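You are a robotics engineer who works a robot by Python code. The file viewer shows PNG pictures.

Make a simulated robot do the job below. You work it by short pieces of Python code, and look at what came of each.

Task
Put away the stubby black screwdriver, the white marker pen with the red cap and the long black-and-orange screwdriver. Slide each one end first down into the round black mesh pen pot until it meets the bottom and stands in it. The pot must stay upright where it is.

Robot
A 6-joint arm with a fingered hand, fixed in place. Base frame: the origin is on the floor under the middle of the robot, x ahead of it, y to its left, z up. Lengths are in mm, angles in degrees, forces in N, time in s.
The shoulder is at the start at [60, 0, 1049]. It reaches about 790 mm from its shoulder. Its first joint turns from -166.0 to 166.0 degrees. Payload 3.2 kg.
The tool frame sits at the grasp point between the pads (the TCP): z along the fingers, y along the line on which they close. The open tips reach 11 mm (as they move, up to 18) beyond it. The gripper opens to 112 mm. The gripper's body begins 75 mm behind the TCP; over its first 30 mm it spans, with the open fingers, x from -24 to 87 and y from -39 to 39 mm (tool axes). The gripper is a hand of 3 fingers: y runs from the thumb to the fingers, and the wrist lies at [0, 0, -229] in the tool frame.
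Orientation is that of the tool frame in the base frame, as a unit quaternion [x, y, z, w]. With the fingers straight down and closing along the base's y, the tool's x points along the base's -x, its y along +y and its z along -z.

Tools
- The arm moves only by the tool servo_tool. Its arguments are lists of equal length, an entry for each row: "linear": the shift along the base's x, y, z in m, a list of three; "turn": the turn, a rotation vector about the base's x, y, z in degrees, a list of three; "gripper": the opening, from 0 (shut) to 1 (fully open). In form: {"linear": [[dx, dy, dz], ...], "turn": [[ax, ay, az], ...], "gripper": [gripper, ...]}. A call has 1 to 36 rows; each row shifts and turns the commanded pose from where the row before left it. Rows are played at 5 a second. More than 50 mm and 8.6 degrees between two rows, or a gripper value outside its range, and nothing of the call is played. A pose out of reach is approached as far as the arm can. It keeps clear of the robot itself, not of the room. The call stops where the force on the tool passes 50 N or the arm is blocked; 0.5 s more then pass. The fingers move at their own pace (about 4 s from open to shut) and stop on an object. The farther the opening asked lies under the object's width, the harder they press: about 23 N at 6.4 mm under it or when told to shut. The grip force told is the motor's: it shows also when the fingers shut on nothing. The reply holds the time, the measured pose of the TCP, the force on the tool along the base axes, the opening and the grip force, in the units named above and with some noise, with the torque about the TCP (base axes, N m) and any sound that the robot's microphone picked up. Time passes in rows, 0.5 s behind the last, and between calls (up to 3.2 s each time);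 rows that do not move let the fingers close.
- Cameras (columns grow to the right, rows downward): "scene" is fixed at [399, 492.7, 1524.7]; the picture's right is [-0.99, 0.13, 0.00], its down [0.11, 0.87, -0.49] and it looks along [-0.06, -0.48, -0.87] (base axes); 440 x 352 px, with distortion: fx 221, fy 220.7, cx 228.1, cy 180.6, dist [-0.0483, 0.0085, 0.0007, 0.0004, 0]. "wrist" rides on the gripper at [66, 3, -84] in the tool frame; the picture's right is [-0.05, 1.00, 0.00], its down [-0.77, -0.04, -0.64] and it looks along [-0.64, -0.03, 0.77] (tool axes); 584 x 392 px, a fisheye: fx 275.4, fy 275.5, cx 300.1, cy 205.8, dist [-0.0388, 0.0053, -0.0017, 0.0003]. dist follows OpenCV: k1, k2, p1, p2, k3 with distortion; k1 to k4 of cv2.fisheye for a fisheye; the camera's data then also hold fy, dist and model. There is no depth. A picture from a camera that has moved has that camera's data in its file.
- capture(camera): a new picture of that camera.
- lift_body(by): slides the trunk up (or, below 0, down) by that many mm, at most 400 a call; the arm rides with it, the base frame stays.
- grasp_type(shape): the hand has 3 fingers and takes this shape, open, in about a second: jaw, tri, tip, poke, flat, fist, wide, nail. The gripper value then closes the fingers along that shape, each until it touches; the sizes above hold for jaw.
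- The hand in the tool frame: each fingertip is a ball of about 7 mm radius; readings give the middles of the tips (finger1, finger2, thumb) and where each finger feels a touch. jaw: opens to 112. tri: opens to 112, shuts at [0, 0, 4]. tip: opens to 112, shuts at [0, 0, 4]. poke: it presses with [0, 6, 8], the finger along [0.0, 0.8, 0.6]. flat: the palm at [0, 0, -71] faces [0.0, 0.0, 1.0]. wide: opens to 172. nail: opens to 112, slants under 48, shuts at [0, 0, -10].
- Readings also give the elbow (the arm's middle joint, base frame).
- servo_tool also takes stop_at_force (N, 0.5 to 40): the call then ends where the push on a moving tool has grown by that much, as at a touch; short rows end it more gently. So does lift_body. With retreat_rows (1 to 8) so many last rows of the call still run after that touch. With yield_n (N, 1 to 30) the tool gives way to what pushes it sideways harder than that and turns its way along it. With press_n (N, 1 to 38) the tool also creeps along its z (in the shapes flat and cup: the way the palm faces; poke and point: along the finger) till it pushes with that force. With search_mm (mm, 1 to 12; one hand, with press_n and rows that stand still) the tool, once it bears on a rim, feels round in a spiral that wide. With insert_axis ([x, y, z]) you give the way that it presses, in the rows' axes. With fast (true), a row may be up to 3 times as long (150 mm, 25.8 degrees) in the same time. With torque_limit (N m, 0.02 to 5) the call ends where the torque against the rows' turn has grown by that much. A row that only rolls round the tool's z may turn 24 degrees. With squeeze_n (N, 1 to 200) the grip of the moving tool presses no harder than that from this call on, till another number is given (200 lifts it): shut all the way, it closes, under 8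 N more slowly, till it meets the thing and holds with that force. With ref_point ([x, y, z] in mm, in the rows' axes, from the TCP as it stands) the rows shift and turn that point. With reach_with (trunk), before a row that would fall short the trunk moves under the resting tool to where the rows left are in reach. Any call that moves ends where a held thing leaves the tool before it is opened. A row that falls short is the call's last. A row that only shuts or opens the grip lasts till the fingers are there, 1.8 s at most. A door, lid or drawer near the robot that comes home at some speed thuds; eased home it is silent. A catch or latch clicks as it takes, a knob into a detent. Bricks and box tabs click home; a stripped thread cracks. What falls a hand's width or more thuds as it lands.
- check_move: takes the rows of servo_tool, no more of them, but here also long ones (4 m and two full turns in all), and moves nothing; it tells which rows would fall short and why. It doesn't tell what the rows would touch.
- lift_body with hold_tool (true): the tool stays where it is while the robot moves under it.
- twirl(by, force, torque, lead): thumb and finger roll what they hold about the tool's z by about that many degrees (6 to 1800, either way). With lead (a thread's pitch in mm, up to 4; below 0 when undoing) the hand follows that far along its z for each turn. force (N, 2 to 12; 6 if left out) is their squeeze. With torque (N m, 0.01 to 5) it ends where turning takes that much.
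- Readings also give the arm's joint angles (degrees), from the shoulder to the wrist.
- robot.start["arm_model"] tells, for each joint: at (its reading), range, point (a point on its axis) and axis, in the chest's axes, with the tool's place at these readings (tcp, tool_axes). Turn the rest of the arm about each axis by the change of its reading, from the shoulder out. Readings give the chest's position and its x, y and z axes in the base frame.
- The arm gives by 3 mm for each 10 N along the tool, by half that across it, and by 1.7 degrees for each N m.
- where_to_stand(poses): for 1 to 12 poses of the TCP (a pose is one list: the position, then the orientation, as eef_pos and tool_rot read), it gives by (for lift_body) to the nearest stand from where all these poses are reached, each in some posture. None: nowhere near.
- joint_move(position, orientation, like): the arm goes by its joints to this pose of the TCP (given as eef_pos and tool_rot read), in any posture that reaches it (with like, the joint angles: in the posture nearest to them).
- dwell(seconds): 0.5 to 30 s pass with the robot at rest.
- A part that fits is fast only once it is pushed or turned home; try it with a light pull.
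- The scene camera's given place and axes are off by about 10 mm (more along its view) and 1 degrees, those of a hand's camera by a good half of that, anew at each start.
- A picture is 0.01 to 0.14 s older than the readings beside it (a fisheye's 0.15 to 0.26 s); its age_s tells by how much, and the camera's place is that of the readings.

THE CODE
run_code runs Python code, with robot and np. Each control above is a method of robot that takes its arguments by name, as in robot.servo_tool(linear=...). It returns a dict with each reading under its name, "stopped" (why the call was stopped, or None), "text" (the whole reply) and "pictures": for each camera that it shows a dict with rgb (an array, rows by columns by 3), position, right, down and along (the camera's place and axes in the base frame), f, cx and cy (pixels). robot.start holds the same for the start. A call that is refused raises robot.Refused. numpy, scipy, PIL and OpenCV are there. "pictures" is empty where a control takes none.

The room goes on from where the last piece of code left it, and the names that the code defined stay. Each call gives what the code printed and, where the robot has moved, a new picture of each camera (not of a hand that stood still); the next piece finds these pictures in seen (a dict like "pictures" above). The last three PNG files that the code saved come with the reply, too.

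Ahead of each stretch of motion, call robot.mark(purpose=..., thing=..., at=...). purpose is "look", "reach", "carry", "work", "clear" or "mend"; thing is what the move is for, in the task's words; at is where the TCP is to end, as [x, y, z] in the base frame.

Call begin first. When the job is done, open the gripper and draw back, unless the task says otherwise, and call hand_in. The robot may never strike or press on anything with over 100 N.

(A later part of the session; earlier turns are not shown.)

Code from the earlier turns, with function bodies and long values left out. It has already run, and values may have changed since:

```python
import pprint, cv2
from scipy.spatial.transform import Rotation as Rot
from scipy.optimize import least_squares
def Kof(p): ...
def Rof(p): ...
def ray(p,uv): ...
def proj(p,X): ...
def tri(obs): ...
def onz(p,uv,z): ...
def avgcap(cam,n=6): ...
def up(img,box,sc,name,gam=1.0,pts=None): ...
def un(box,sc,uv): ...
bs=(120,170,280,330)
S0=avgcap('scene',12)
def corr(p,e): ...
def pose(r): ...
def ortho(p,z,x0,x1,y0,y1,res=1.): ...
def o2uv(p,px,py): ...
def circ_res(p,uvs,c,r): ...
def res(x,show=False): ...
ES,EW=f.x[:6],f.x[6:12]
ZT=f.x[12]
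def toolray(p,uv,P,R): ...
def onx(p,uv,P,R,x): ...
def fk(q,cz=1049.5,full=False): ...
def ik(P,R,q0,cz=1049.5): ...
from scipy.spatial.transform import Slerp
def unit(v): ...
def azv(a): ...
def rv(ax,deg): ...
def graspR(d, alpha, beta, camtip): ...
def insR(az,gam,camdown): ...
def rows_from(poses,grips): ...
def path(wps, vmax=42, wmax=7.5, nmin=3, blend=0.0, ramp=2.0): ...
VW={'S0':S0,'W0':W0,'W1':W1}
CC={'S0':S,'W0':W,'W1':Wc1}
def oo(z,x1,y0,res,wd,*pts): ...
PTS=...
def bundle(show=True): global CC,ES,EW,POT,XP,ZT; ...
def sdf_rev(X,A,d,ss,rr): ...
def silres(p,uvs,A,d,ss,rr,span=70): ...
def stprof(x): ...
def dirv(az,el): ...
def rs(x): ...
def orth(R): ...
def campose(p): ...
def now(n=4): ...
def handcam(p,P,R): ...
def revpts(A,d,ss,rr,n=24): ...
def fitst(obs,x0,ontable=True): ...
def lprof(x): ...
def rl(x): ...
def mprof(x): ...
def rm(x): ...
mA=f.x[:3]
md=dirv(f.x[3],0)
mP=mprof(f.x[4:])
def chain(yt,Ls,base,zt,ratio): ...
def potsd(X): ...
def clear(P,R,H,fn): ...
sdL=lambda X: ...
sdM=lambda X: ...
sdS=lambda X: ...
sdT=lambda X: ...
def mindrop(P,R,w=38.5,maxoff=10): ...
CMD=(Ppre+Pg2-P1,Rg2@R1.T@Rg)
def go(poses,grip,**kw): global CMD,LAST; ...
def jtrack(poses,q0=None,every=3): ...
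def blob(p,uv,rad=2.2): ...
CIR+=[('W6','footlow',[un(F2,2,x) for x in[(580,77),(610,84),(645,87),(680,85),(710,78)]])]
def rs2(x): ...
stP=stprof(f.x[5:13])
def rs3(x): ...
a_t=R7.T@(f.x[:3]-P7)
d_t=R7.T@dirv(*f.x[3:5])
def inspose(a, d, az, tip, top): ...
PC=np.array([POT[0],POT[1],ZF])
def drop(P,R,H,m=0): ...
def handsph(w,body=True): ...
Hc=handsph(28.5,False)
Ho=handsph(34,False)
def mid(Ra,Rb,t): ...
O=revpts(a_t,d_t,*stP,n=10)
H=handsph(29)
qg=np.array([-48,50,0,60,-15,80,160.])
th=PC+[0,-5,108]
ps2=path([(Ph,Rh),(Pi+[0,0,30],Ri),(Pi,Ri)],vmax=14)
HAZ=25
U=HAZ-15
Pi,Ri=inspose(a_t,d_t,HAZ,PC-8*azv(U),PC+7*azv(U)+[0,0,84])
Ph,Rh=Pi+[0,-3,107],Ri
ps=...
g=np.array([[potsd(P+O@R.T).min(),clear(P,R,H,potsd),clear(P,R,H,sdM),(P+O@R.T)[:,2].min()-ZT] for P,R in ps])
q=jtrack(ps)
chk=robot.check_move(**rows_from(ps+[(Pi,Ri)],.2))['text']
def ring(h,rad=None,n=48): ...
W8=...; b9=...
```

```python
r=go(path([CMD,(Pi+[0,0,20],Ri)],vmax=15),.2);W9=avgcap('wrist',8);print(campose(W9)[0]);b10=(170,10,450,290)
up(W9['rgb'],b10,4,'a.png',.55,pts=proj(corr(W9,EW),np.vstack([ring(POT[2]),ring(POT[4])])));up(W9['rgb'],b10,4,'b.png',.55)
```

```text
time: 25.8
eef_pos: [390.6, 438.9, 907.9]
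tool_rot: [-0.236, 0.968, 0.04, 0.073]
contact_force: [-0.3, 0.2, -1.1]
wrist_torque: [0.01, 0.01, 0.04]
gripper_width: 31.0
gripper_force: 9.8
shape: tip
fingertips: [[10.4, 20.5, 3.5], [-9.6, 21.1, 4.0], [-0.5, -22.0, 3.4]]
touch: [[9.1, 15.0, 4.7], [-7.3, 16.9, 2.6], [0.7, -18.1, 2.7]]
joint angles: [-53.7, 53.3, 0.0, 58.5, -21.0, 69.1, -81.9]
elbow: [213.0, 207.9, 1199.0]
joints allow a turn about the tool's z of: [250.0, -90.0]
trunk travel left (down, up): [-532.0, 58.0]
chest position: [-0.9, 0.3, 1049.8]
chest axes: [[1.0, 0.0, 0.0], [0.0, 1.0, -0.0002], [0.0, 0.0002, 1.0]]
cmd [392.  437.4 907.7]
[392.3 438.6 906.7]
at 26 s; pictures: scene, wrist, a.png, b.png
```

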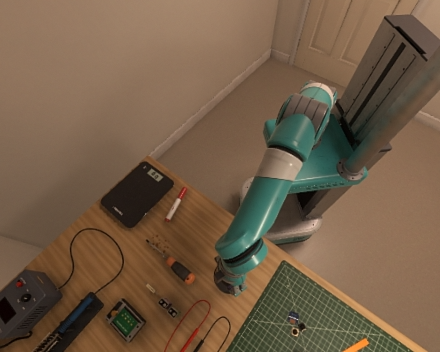

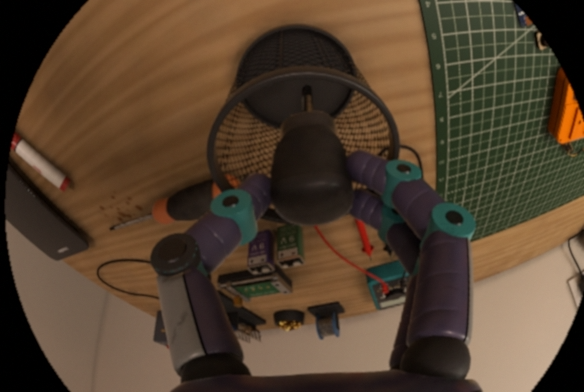

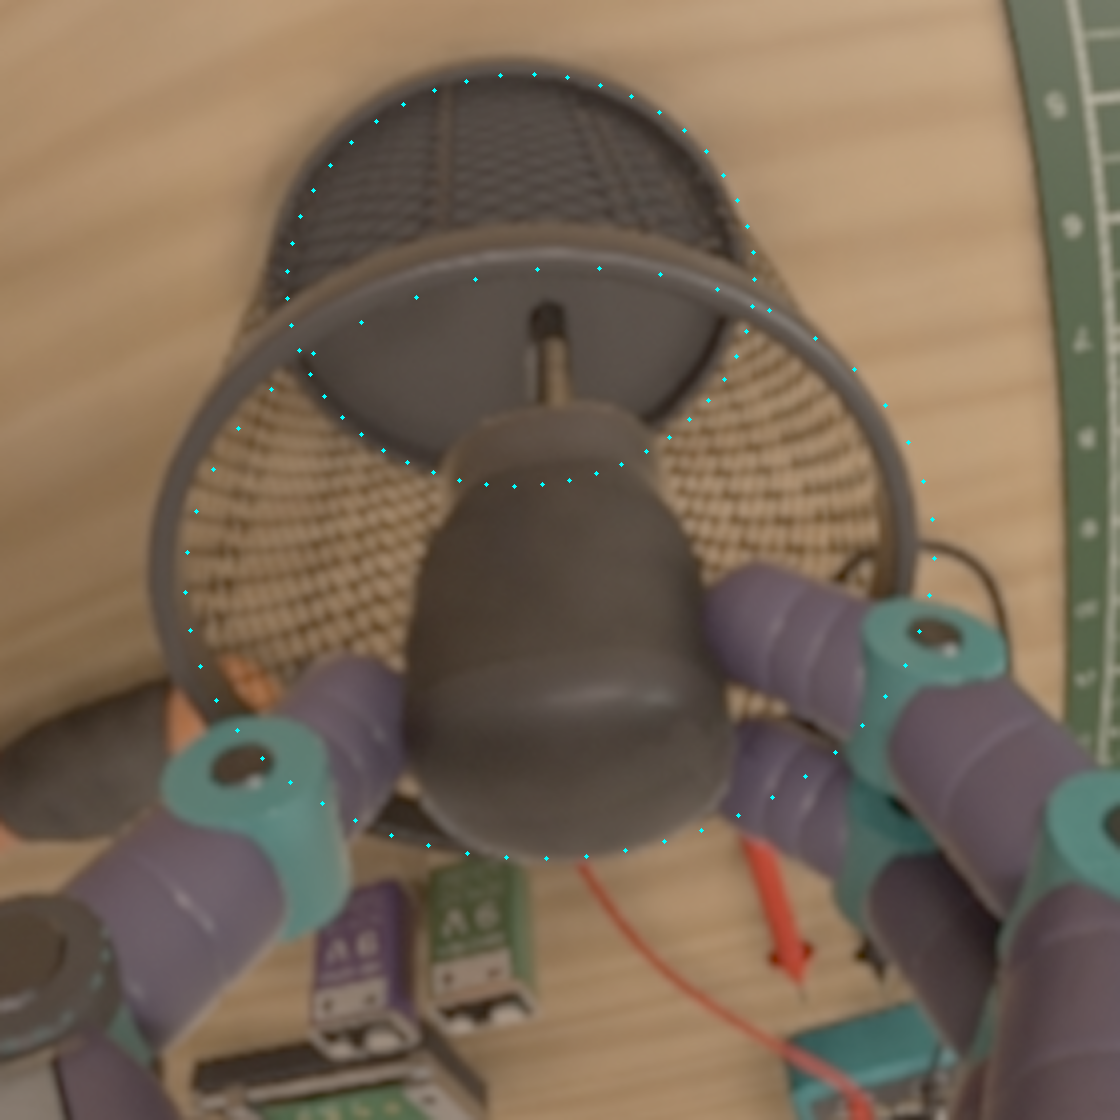

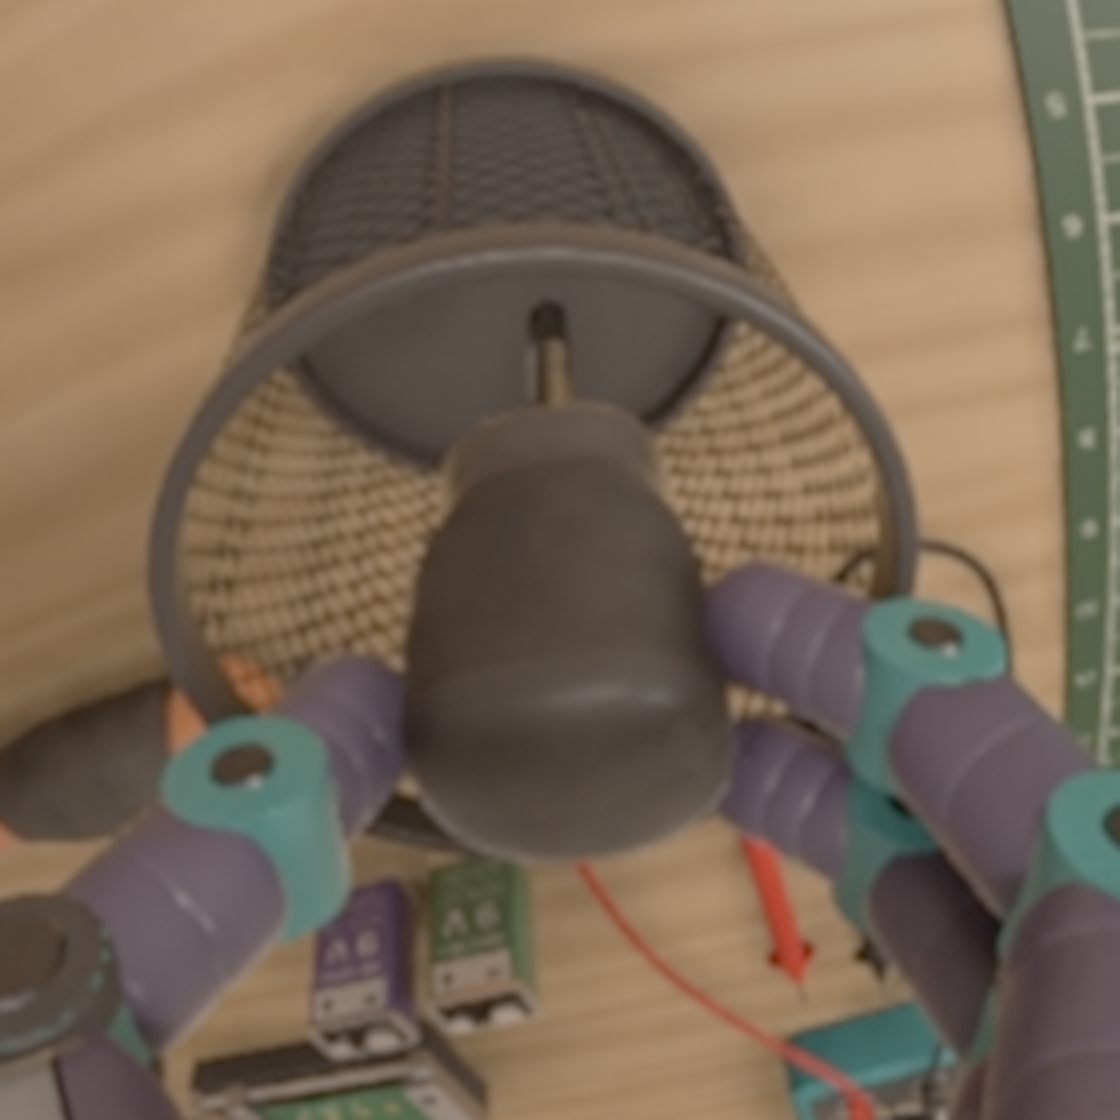

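```python
rim9=[un(b10,4,x) for x in[(160,560),(172,480),(205,410),(260,345),(330,298),(430,265),(550,252),(660,265),(760,303),(830,355),(880,425),(905,500),(908,580),(168,650),(200,715),(400,838)]]
foot9=[un(b10,4,x) for x in[(510,68),(430,80),(360,122),(305,185),(280,250),(590,82),(660,120),(712,180),(738,240),(722,350),(685,405),(320,400),(380,450),(420,468)]]
rim8=[un(b9,5,x) for x in[(268,420),(285,325),(350,235),(450,175),(560,157),(660,175),(760,228),(825,315),(848,410),(828,510),(770,585),(295,530),(360,603),(430,645)]]
foot8=[un(b9,5,x) for x in[(535,68),(430,93),(355,165),(650,100),(710,160),(742,270),(700,365),(620,422),(530,438),(420,412),(345,335)]]
def fitpot(p,rim,foot,rr=None):
    rr=rr or POT[3]
    f=least_squares(lambda x:np.array(circ_res(p,rim,x[:3],rr)+circ_res(p,foot,np.r_[x[:2],x[3]],rr)),[387,437,897,808]);print(f.x,f.fun);return f.x
p8=fitpot(corr(W8,EW),rim8,foot8);p9=fitpot(corr(W9,EW),rim9,foot9)
VW['W8']=W8;VW['W9']=W9
CIR+=[('W8','rimtop',rim8),('W8','foottop',foot8),('W9','rimtop',rim9),('W9','foottop',foot9)]
for v in('W8','W9'):
    for k in('s1','s2','s3','s5'): PTS[k][0][v]=blob(VW[v],proj(corr(VW[v],EW),XP[k])[0],1.6)
PTS['lhole'][0]['W8']=un(b9,5,(261,750))
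up(W9['rgb'],(80,175,170,245),8,'a.png',.55,pts=[PTS[k][0]['W9'] for k in('s1','s2','s3','s5')])
up(W8['rgb'],(105,125,195,195),8,'b.png',.55,pts=[PTS[k][0]['W8'] for k in('s1','s2','s3','s5')])
```

```text
[386.8 437.  895.9 808.1] [-0.4  0.3  0.5  0.6  0.2 -0.4 -0.1 -0.4  0.1  0.7  0.3 -0.  -0.4 -0.
  0.   0.2 -0.5 -0.3 -0.8  0.1  0.1  0.1 -0.3  0.1 -0.2]
[387.2 434.  896.2 807.8] [-1.  -0.   0.9  1.9  1.7  0.2 -0.4 -0.2  0.3  0.4 -0.2 -0.5  0.2  0.7
  1.5  0.7 -0.4 -0.5 -2.  -2.5 -2.3 -0.6 -0.7 -0.7  0.4  0.2  0.4 -1.2
 -0.5 -0.2]
at 26 s; pictures: a.png, b.png
```

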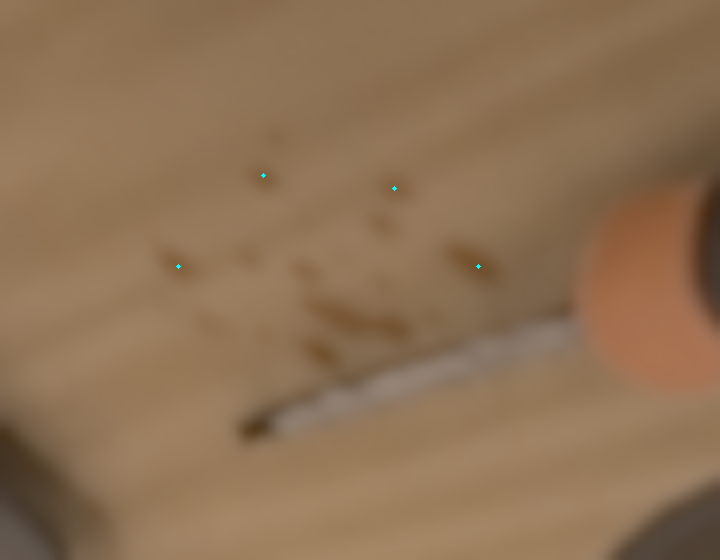

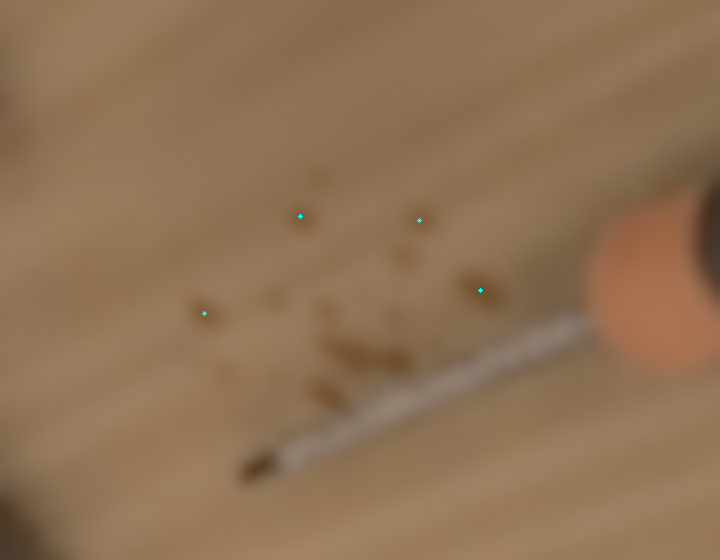

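```python
for v in('W8','W9'): print(v,[(onz(corr(VW[v],EW),PTS[k][0][v],ZT)-XP[k]).round(1).tolist() for k in('s1','s2','s3','s5')])
bundle(False)
P9,R9=campose(W9);c9=corr(W9,EW);p9=fitpot(c9,rim9,foot9)
print('tips px',proj(c9,P9+np.array([[9.8,20.8,4.],[0,-22,3.3]])@R9.T),un(b10,4,(768,622)),un(b10,4,(355,718)))
print('tip px',proj(c9,P9+R9@a_t),un(b10,4,(547,301)))
rel=P9-p9[:3];Pnow=np.array([POT[0],POT[1],ZT+POT[2]])+rel;print(rel,'tip rel',Pnow+R9@a_t-[POT[0],POT[1],ZT])
for dx in(-2,0,2):
    print(dx,[(dy,drop(Pnow+[dx,dy,-19.5],R9,Hc),drop(Pnow+[dx,dy,-19.5],R9,Ho)) for dy in(-6,-5,-4,-3,-2)])
```

```text
W8 [[0.3, 3.8, 0.0], [-0.1, 3.7, 0.0], [0.5, 3.5, 0.0], [0.6, 4.2, -0.0]]
W9 [[-2.8, 0.5, 0.0], [-3.9, -0.1, 0.0], [-3.0, -0.5, 0.0], [-3.7, 0.7, -0.0]]
ES [3.5, 3.88, 4.61, -0.22, 0.05, 0.27] EW [-4.89, 4.67, -7.41, -0.06, -0.22, -0.25] ZT 801.2658305243382 POT [386.6 435.8  95.9  40.3   6.9] sd [3.2 3.5 2.4 0.3 0.3 0.2 0.6 0.6 0.8 0.1 0.2 0.2 0.8 0.5 0.7 0.5 0.2 0.5] rms 0.8217340992919683
[[0.0, 0.0, 0.0, -0.0, 0.0, 0.0], [-0.32, -0.2, 0.2, -0.56, 0.15, 0.01], [-0.4, 0.14, -0.49, 0.28, -0.54, 0.08], [-0.66, -0.85, 0.33, 0.11, 0.02, -0.06], [0.89, 1.25, -0.42, -0.08, 0.17, 0.05], [-0.19, -0.87, -0.1, -0.31, 0.12, -0.2], [-0.01, 0.15, 0.09, 0.07, -0.32, 0.34], [2.2, 0.64, 0.23, 0.07, -0.08, -0.19]]
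[386.8 433.8 897.1 808.5] [-1.3 -0.4  0.6  1.5  1.4 -0.  -0.5 -0.1  0.5  0.7  0.1 -0.3  0.2  0.5
  1.4  0.4 -0.2 -0.1 -1.4 -1.8 -1.4 -0.5 -0.7 -0.9  0.1 -0.2 -0.  -0.5
 -0.1  0.1]
tips px [[360.2 163.9]
 [258.4 187.6]] (361.625, 165.125) (258.375, 189.125)
tip px [[307.8  82.1]] (306.375, 84.875)
[5.5 4.8 9.5] tip rel [-7.6  3.7 21.3]
-2 [(-6, np.float64(2.0), np.float64(5.5)), (-5, np.float64(3.0), np.float64(3.5)), (-4, np.float64(3.0), np.float64(4.0)), (-3, np.float64(3.5), np.float64(4.5)), (-2, np.float64(3.5), np.float64(5.5))]
0 [(-6, np.float64(3.0), np.float64(8.0)), (-5, np.float64(1.5), np.float64(6.0)), (-4, np.float64(1.5), np.float64(4.0)), (-3, np.float64(2.5), np.float64(3.5)), (-2, np.float64(3.0), np.float64(5.5))]
2 [(-6, np.float64(5.5), np.float64(10.5)), (-5, np.float64(3.5), np.float64(8.5)), (-4, np.float64(2.0), np.float64(7.0)), (-3, np.float64(1.0), np.float64(5.0)), (-2, np.float64(2.0), np.float64(5.5))]
at 26 s; pictures: none, as the robot has not moved
```

```python
steps=[[-.1,-1.3,-3],[-.1,-1.5,-3.5],[-.1,-1.,-3],[0,0,-2.5],[0,0,-2],[0,0,-1.3],[0,0,-1],[0,0,-1],[0,0,-1],[0,0,-.8],[0,0,-.7]]
def rel_path(steps): return [(CMD[0]+c,CMD[1]) for c in np.vstack([[0,0,0],np.cumsum(steps,0)])]
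r=go(rel_path(steps),.2,stop_at_force=2);W10=avgcap('wrist',8);print(campose(W10)[0]);up(W10['rgb'],b10,4,'b.png',.55)
```

```text
time: 27.4
eef_pos: [392.8, 435.0, 896.3]
tool_rot: [-0.236, 0.968, 0.041, 0.073]
contact_force: [0.4, 0.0, 1.4]
wrist_torque: [0.01, 0.04, -0.02]
gripper_width: 30.6
gripper_force: 9.6
shape: tip
fingertips: [[10.4, 20.5, 3.5], [-9.6, 21.1, 4.0], [-0.5, -22.0, 3.4]]
touch: [[8.5, 15.1, 3.0], [-7.5, 18.2, 2.8], [2.0, -19.4, 2.2]]
joint angles: [-53.4, 53.6, 0.0, 60.7, -20.0, 66.0, -81.1]
elbow: [216.2, 208.2, 1198.3]
joints allow a turn about the tool's z of: [250.0, -90.0]
trunk travel left (down, up): [-532.0, 58.0]
chest position: [-0.9, 0.2, 1049.8]
chest axes: [[1.0, 0.0, 0.0], [0.0, 1.0, -0.0001], [0.0, 0.0001, 1.0]]
stopped in row 6: the force on the tool changed by as much as was asked; the commanded pose now lies on the row's line, as far along as the tool got
cmd [392.8 435.  896.3]
[393.  434.6 894.8]
at 27 s; pictures: scene, wrist, b.png
```

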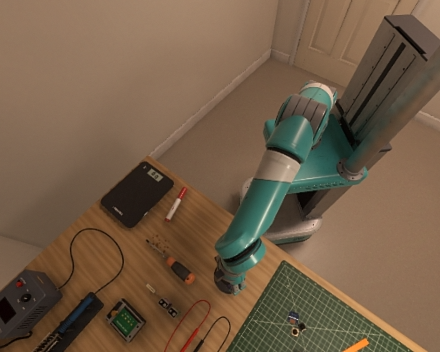

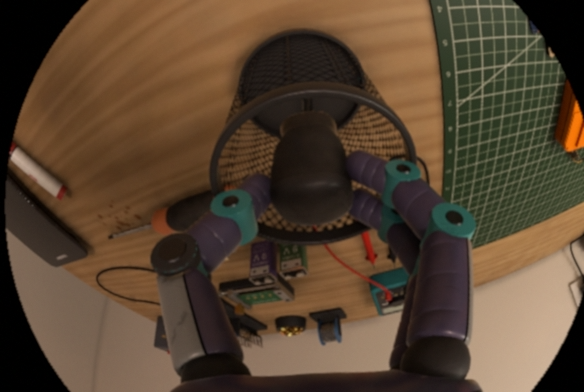

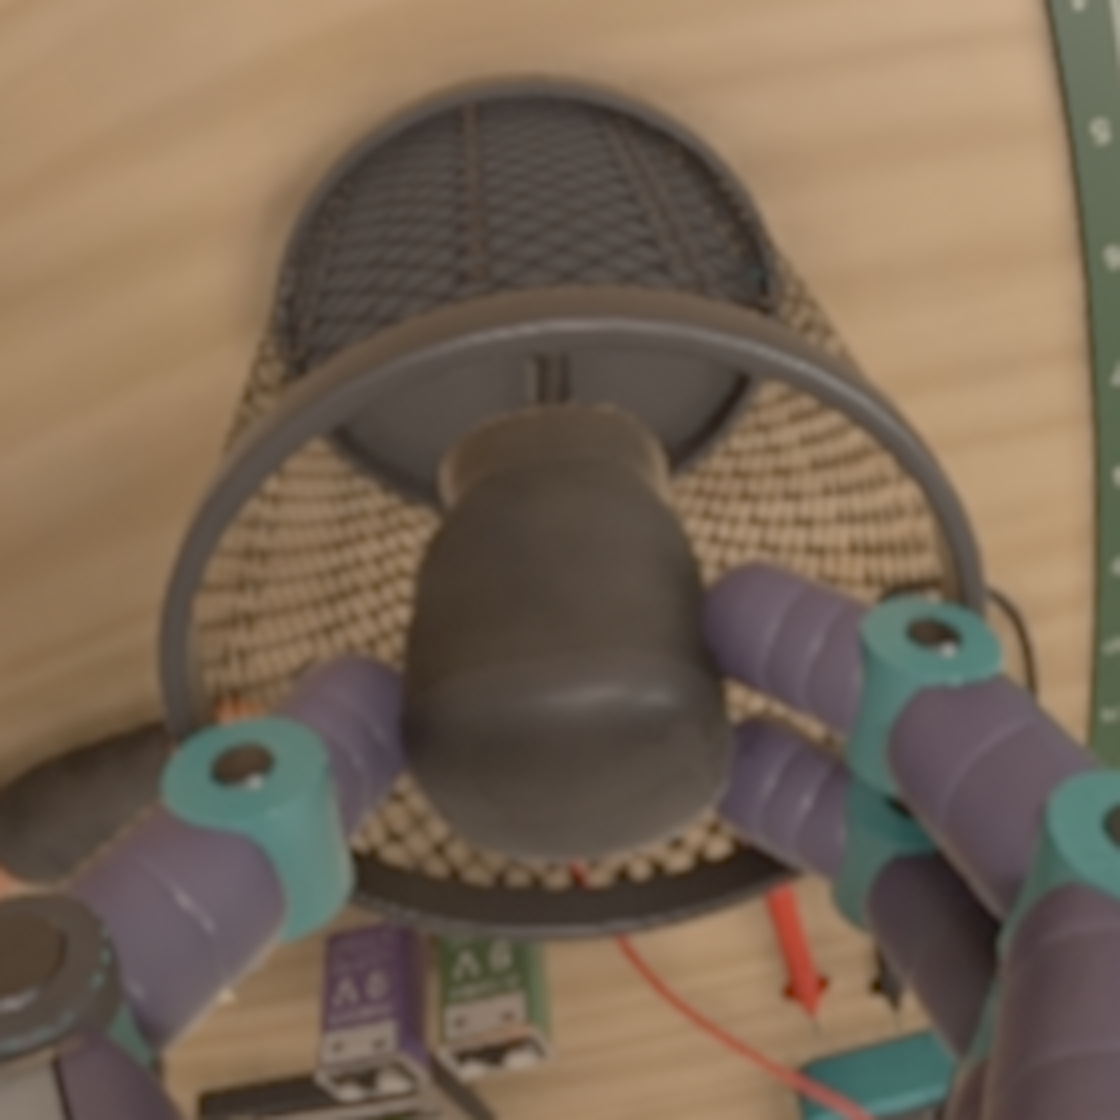

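```python
rim10=[un(b10,4,x) for x in[(170,640),(185,555),(225,480),(290,415),(370,365),(470,333),(580,322),(700,335),(800,372),(880,430),(935,500),(965,570),(175,715),(400,913),(500,932),(600,934),(700,917),(780,885)]]
foot10=[un(b10,4,x) for x in[(530,84),(440,98),(360,145),(305,210),(280,290),(620,97),(700,145),(755,210),(780,285),(752,385),(700,458),(335,445),(400,497)]]
P10,R10=campose(W10);c10=corr(W10,EW);p10=fitpot(c10,rim10,foot10)
Pnow=np.array([POT[0],POT[1],ZT+POT[2]])+P10-p10[:3];print('rel',P10-p10[:3],'tip rel',Pnow+R10@a_t-[POT[0],POT[1],ZT])
g=potsd(Pnow+Hc[:,:3]@R10.T)-Hc[:,3];n=len(g)//3
for i in range(3): j=i*n+g[i*n:(i+1)*n].argmin();print(i,g[j].round(1),Hc[j])
def shift(a,b,box):
    x0,y0,x1,y1=box;A=a[y0:y1,x0:x1].mean(2).astype(np.float32);B=b[y0:y1,x0:x1].mean(2).astype(np.float32)
    M=np.eye(2,3,dtype=np.float32);_,M=cv2.findTransformECC(A,B,M,cv2.MOTION_TRANSLATION,(3,100,1e-6),None,1);return np.round(M[:,2],2).tolist()
for n_,bx in[('f1 joint',(393,162,413,176)),('f1 mid',(443,208,467,230)),('th joint',(219,193,242,209)),('handle',(285,170,335,200))]:
    print(n_,shift(W8['rgb'],W9['rgb'],bx),shift(W9['rgb'],W10['rgb'],bx))
bx=(265,75,355,235)
up(np.hstack([w['rgb'][75:235,265:355] for w in(W9,W10)]),(0,0,180,160),7,'a.png',.45)
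```

```text
[387.4 433.1 897.9 808.9] [-2.1 -0.8  0.5  1.   1.5  0.8 -0.  -0.5 -1.1 -1.8 -2.  -1.  -1.1 -0.7
 -0.3  0.6  1.4  1.4  1.   1.3  0.6  0.4  0.   1.4  0.7  1.3  2.  -0.3
  0.5 -0.3  0.8]
rel [ 5.6  1.5 -3. ] tip rel [-7.5  0.6  8.7]
0 4.1 [17.1 37.8 -9.1  1. ]
1 3.6 [-9.8 27.2 -4.3  7. ]
2 3.7 [  0.  -27.4  -8.4   7. ]
f1 joint [-0.20999999344348907, 0.019999999552965164] [-0.3700000047683716, 0.05000000074505806]
f1 mid [-0.11999999731779099, -0.10000000149011612] [-0.029999999329447746, -0.009999999776482582]
th joint [-0.17000000178813934, -0.17000000178813934] [-0.07000000029802322, 0.07000000029802322]
handle [-0.6499999761581421, 0.6399999856948853] [-0.550000011920929, 0.2199999988079071]
at 27 s; pictures: a.png
```

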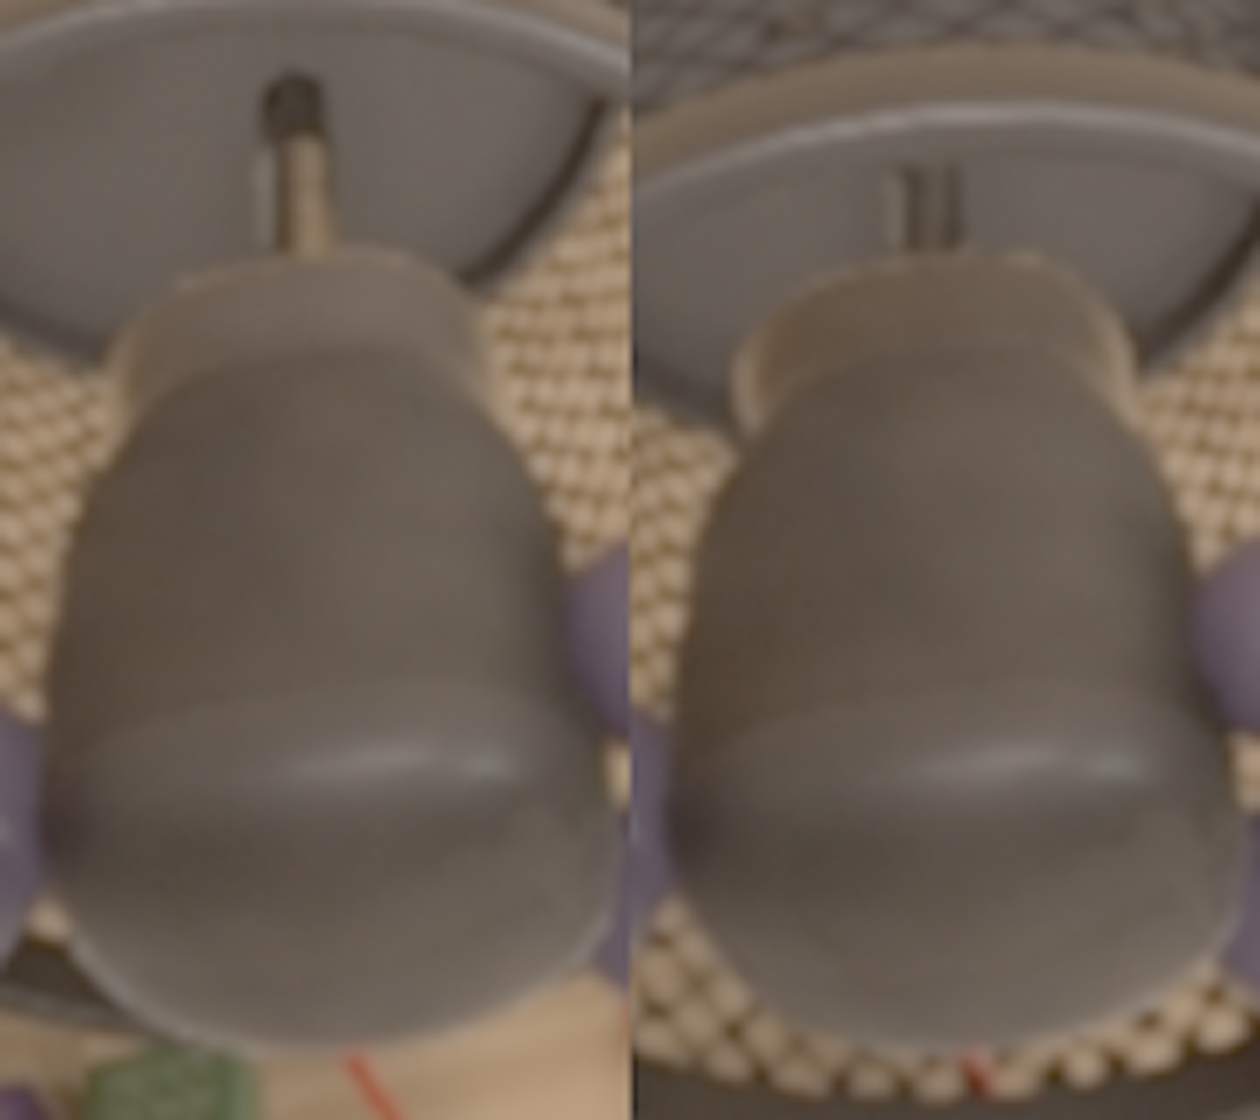

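```python
u=azv(U);z=np.array([0,0,1.])
steps=[.8*z,1.2*z+.5*u,1.2*z+u,1.2*z+2*u,1.5*z+2.5*u,2*z+3*u,3*z+3*u,5*z+2*u,9*z+u,13*z,13*z,7*z]
ps=rel_path(steps)
robot.mark(purpose='clear',thing='stubby black screwdriver',at=ps[-1][0].round(1).tolist())
r=go(ps,[.335]*7+[.38]*5);W11=avgcap('wrist',8);print(campose(W11)[0]);b11=(190,0,410,200);up(W11['rgb'],b11,6,'b.png',.5)
```

```text
time: 30.8
eef_pos: [406.4, 437.7, 953.9]
tool_rot: [-0.236, 0.968, 0.041, 0.073]
contact_force: [0.7, -0.3, 0.0]
wrist_torque: [0.01, -0.02, 0.06]
gripper_width: 42.4
gripper_force: 0.0
shape: tip
fingertips: [[9.8, 26.6, 5.4], [-10.2, 27.8, 3.7], [0.3, -28.7, 2.7]]
joint angles: [-52.3, 53.5, 0.0, 48.1, -25.0, 81.7, -88.0]
elbow: [218.9, 201.5, 1192.8]
joints allow a turn about the tool's z of: [260.0, -80.0]
trunk travel left (down, up): [-532.0, 58.0]
chest position: [-1.0, 0.2, 1049.8]
chest axes: [[1.0, 0.0, 0.0001], [0.0, 1.0, -0.0001], [-0.0001, 0.0001, 1.0]]
cmd [407.6 437.6 954.2]
[405.9 437.8 954.3]
at 31 s; pictures: scene, wrist, b.png
```

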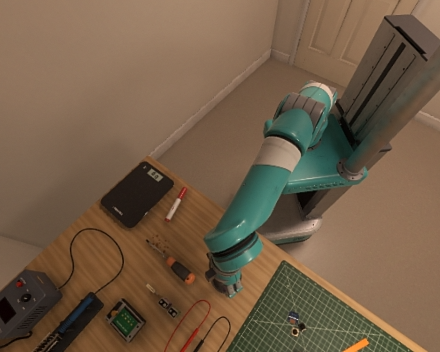

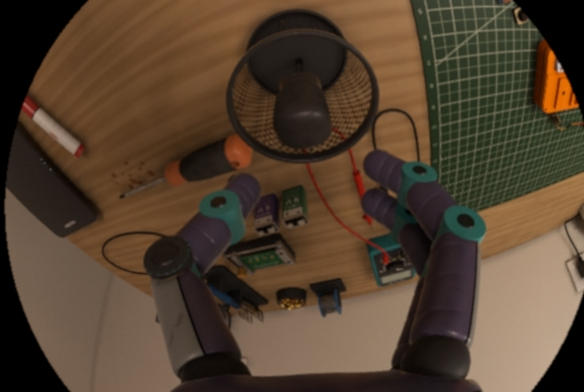

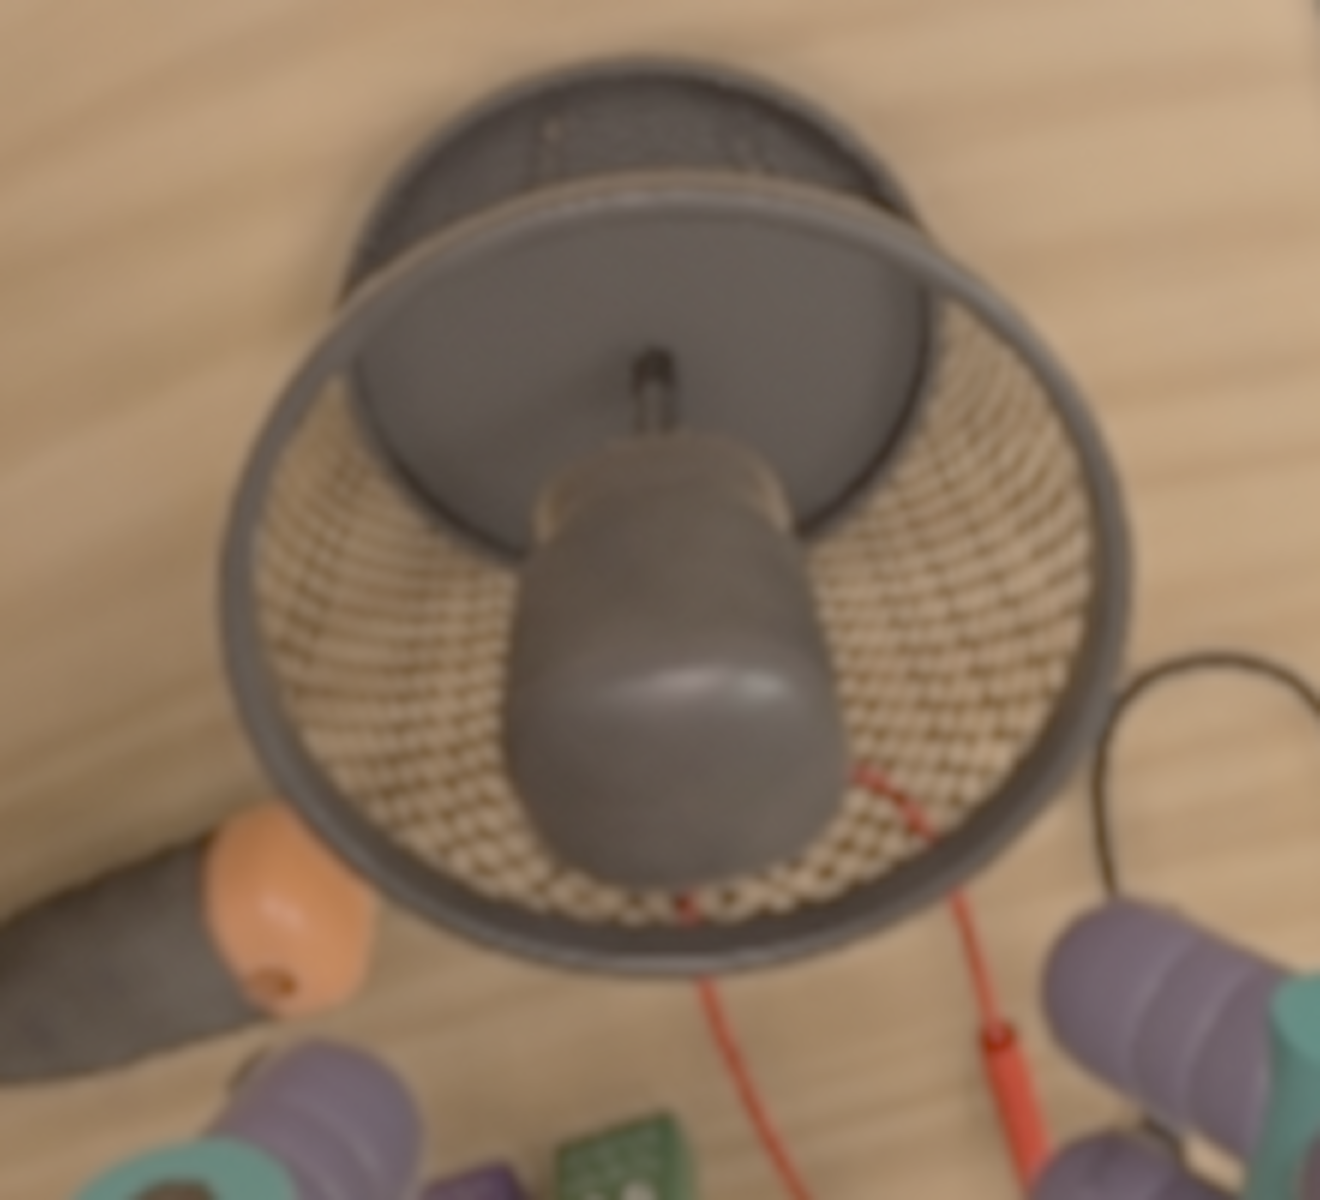

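```python
c11=corr(W11,EW)
rim11=[un(b11,6,x) for x in[(230,600),(255,460),(335,335),(450,245),(570,203),(690,193),(820,215),(950,280),(1060,390),(1122,560),(1095,720),(990,860),(850,940),(680,972),(520,955),(370,880),(265,750)]]
foot11=[un(b11,6,x) for x in[(640,65),(520,88),(420,160),(358,260),(760,92),(860,163),(940,330),(915,440),(840,525),(360,410),(420,510),(500,562)]]
p11=fitpot(c11,rim11,foot11)
sil11=[un(b11,6,x) for x in[(532,520),(560,470),(620,440),(720,435),(770,470),(792,525),(822,600),(843,700),(848,770),(820,840),(760,878),(670,890),(590,872),(530,820),(502,730),(508,630)]]
def rs4(x):
    A=x[:3];d=dirv(*x[3:5]);return np.r_[np.array(silres(c11,sil11,A,d,*stP))/.6,(proj(c11,A)[0]-un(b11,6,(653,349)))/.7]
f=least_squares(rs4,[379,435,804,15,70],diff_step=1e-4);print(f.x,f.fun,'tip rel',f.x[:3]-p11[:3]+[0,0,POT[2]],'top rel',f.x[:3]+88*dirv(*f.x[3:5])-p11[:3]+[0,0,POT[2]])
for h in(3,6,9):
    f=least_squares(lambda x:np.r_[rs4(x),(x[2]-(p11[2]-POT[2]+h))*10],[379,435,804,15,70],diff_step=1e-4);print(h,f.x[3:],round(f.cost,1),'tip rel',f.x[:3]-p11[:3]+[0,0,POT[2]],'top rel',f.x[:3]+88*dirv(*f.x[3:5])-p11[:3]+[0,0,POT[2]])
S11=avgcap('scene',8);up(S11['rgb'],bs,6,'a.png',.6,pts=proj(CC['S0'],[mA,mA+md*136.6]))
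```

```text
[394.9 432.3 901.9 813.5] [-0.7 -0.1  0.5  1.3  1.   0.6  0.  -0.7 -0.7  0.1  0.5  0.7  0.2 -0.1
  0.3  0.2 -0.4  0.1  0.3 -0.4 -0.3 -1.  -1.8  0.1  0.6  0.  -0.6 -0.
 -0.4]
[396.6 434.8 808.7  20.5  79.7] [ 2.1  0.8 -1.   0.6  0.8  1.5 -1.  -1.  -1.2  1.3  0.6 -0.3 -0.5 -1.4
 -0.7  0.1 -0.  -0.2] tip rel [1.7 2.5 2.8] top rel [16.5  8.  89.4]
3 [20.2 79.7] 8.9 tip rel [1.7 2.5 3. ] top rel [16.4  7.9 89.6]
6 [20.6 80.6] 12.5 tip rel [1.  1.8 6. ] top rel [14.4  6.8 92.8]
9 [19.4 81.5] 21.3 tip rel [0.4 1.4 9. ] top rel [12.7  5.7 96. ]
at 31 s; pictures: a.png
```

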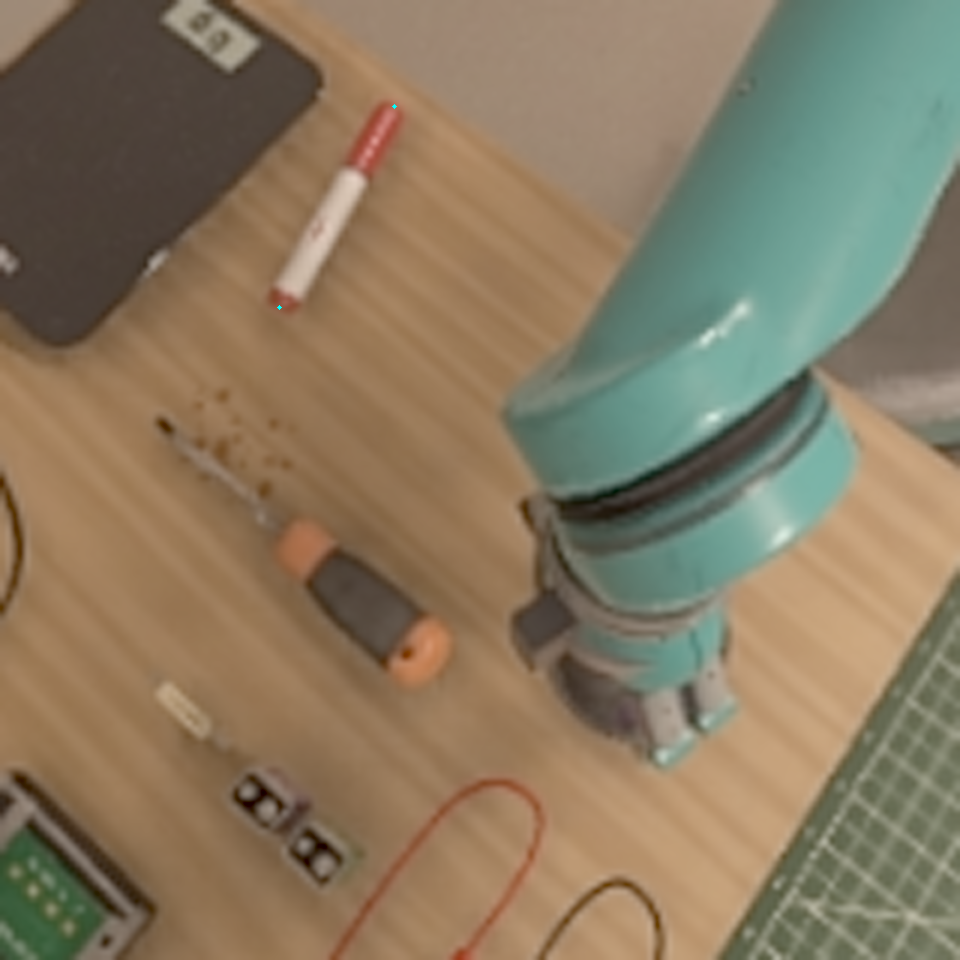

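```python
c=robot.capture(camera='wrist');print(c['text'],c['pictures']['wrist']['age_s'],c['pictures']['wrist']['position'],W11['position'])
W12=avgcap('wrist',8);c12=corr(W12,EW)
print('image shift',shift(W11['rgb'],W12['rgb'],(225,10,380,160)),shift(W11['rgb'],W12['rgb'],(100,130,215,190)))
for nm,w in(('11',W11),('12',W12)):
    cc=corr(w,EW);print(nm,[(onz(cc,blob(w,uv,1.6),ZT)-XP[k]).round(1).tolist() for k,uv in(('s1',(150,173)),('s2',(126,162)),('s3',(142,163)),('s5',(114,173)))])
def potfree(p,rim,foot):
    f=least_squares(lambda x:np.array(circ_res(p,rim,x[:3],POT[3])+circ_res(p,foot,x[3:],POT[3])),[387,437,897,387,437,808]);return f.x
print(potfree(c11,rim11,foot11))
up(W12['rgb'],(80,0,410,220),4,'b.png',.5,pts=proj(c12,[XP[k] for k in('s1','s2','s3','s5','lhole')]))
up(np.hstack([S0['rgb'][250:305,200:255],avgcap('scene',8)['rgb'][250:305,200:255]]),(0,0,110,55),12,'a.png',.6)
```

```text
taken 0.221 [ 336.   402.4 1025.3] [ 336.   402.4 1025.3]
image shift [0.0, -0.0] [0.009999999776482582, -0.0]
11 [[3.2, -3.2, 0.1], [2.8, -4.3, 0.1], [3.0, -3.7, 0.0], [3.7, -4.6, 0.0]]
12 [[3.1, -3.2, 0.1], [2.8, -4.3, 0.1], [3.0, -3.7, 0.0], [3.7, -4.6, 0.0]]
[394.7 432.2 902.1 395.3 432.6 812.4]
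at 31 s; pictures: b.png, a.png
```

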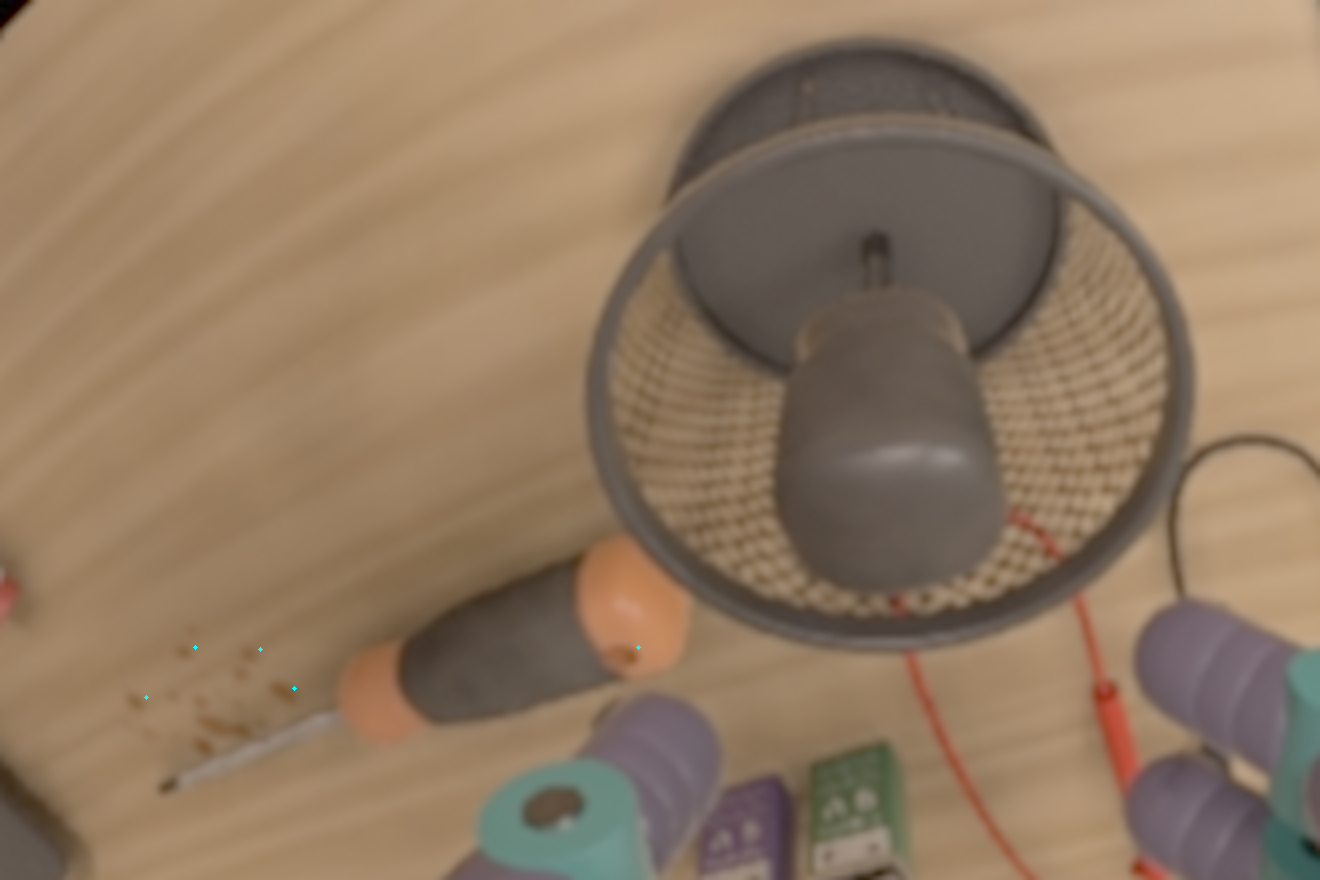

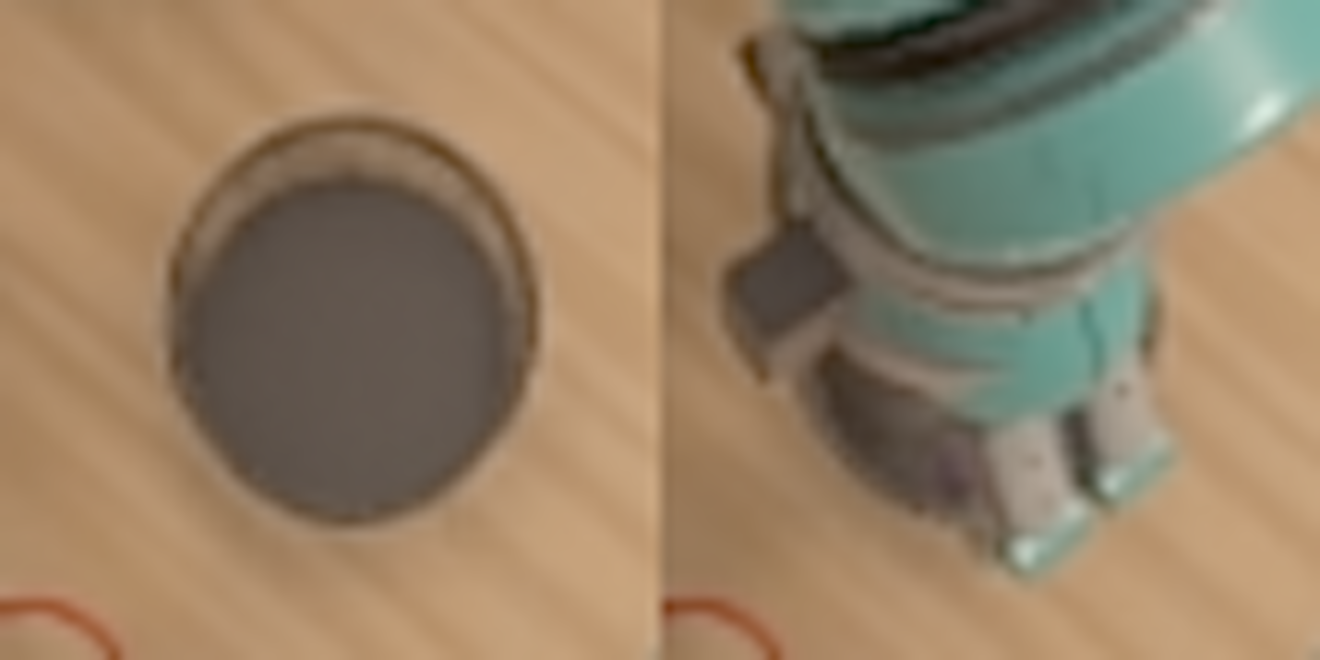

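```python
POT0=POT.copy();POT=POT.copy();POT[:2]=[394.9,432.8]
def potsd(X):
    rho=np.hypot(X[...,0]-POT[0],X[...,1]-POT[1]);a=np.abs(rho-38.8)-2.9;b=X[...,2]-(ZT+POT[2])
    return np.hypot(np.maximum(a,0),np.maximum(b,0))+np.minimum(np.maximum(a,b),0)
ZF=ZT+3;PC=np.array([POT[0],POT[1],ZF])
stA=PC+[1.7,2.5,0];std=dirv(20.3,79.7)
LM=136.6;mA[2]=ZT+8.4
Rm=graspR(-md,8,0,False);Pm=mA+md*(LM-19)+[0,0,1.3]-Rm@[0,0,3.8]
ps=path([CMD,(CMD[0]+[30,-90,0],mid(CMD[1],Rm,.25)),(Pm+[-8,25,70],mid(CMD[1],Rm,.95)),(Pm+[0,0,40],Rm)],vmax=38,blend=1.5);ps.append(ps[-1])
H=handsph(40);print(np.array([[clear(P,R,H,fn) for fn in(sdM,sdL,sdT,potsd)] for P,R in ps]).min(0),len(ps));q=jtrack(ps+[(Pm,Rm)])
a_m=Rm.T@(mA-Pm);d_m=Rm.T@md
foot=PC-12*azv(110)+2*azv(20);top=PC-25*azv(110)+10*azv(20)+[0,0,93]
for az in(-30,-15,0,15):
    P,R=inspose(a_m,d_m,az,foot+[0,0,1.2],top);print(az,ik(P,R,[-70,50,0,90,-90,70,-150]),ik(P+[0,0,110],R,[-70,50,0,90,-90,70,-150]),[clear(P,R,handsph(w),fn).round(1) for w in(14,34) for fn in(potsd,sdS)])
robot.mark(purpose='reach',thing='white marker pen with the red cap',at=Pm.round(1).tolist())
r=go(ps,.31);W13=avgcap('wrist',8);print(campose(W13)[0]);b12=(200,60,420,360)
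up(W13['rgb'],b12,4,'a.png',.55,pts=proj(corr(W13,EW),revpts(mA,md,*mP)))
```

```text
[ 33.1 131.2  40.9  43.9] 14
[[ -52.2   53.7   47.6  -25.1   82.   -88.3]
 [ -45.    44.1   66.5  -19.3   70.6  -98. ]
 [ -33.1   38.8   82.1  -12.3   59.4 -118.8]
 [ -20.3   40.1   88.1   -7.    52.9 -143. ]
 [ -13.    44.8   88.4   -3.9   48.4 -155.6]] [ -13.    49.8   88.8   -1.1   42.2 -155.2] max step [4.3 5.  8.  2.8 6.2 8.2] err 0.0
-30 (array([ -72.9,   70.7,    0. ,   55. , -103.6,  104.7, -172. ]), np.float64(16.975265334915125)) (array([ -73.1,   53.8,    0. ,   67.7, -105.6,  102.8, -172. ]), np.float64(36.79457707412836)) [np.float64(7.8), np.float64(19.9), np.float64(7.4), np.float64(20.4)]
-15 (array([ -73.4,   63.3,    0. ,   72.7, -107. ,   91.2, -158.8]), np.float64(3.2645082415562946e-12)) (array([ -73.4,   49.8,    0. ,   73.9, -105.8,   94.1, -172. ]), np.float64(1.2533938802565496)) [np.float64(7.1), np.float64(19.5), np.float64(6.9), np.float64(20.3)]
0 (array([ -72.1,   55.4,    0. ,   93.7, -120.9,   79.3, -138.3]), np.float64(4.991959361091388e-13)) (array([ -72.1,   40.2,    0. ,   94.7, -114.1,   77.7, -153.1]), np.float64(1.4387091047240929e-13)) [np.float64(6.5), np.float64(19.4), np.float64(7.2), np.float64(20.1)]
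15 (array([ -68.2,   50.9,    0. ,  109. , -143.9,   76.4, -121. ]), np.float64(2.388033931081363e-13)) (array([ -68.2,   33.5,    0. ,  110.5, -132.9,   67. , -133.9]), np.float64(5.0211592595165e-13)) [np.float64(6.0), np.float64(19.7), np.float64(7.9), np.float64(19.7)]
time: 33.7
eef_pos: [508.3, 127.8, 851.8]
tool_rot: [-0.495, 0.866, 0.033, 0.062]
contact_force: [-0.1, 0.2, 0.1]
wrist_torque: [0.0, -0.01, 0.02]
gripper_width: 35.8
gripper_force: 0.0
shape: tip
fingertips: [[10.7, 23.9, 3.7], [-9.9, 24.4, 4.2], [0.4, -24.4, 2.9]]
joint angles: [-13.1, 44.6, 0.0, 89.4, -3.6, 47.3, -155.0]
elbow: [284.4, 54.0, 1235.9]
joints allow a turn about the tool's z of: [320.0, -10.0]
trunk travel left (down, up): [-532.0, 58.0]
chest position: [-1.0, 0.2, 1049.8]
chest axes: [[1.0, 0.0, 0.0001], [0.0, 1.0, 0.0], [-0.0001, 0.0, 1.0]]
cmd [510.7 128.  854.7]
[509.1 126.7 852.9]
at 34 s; pictures: scene, wrist, a.png
```

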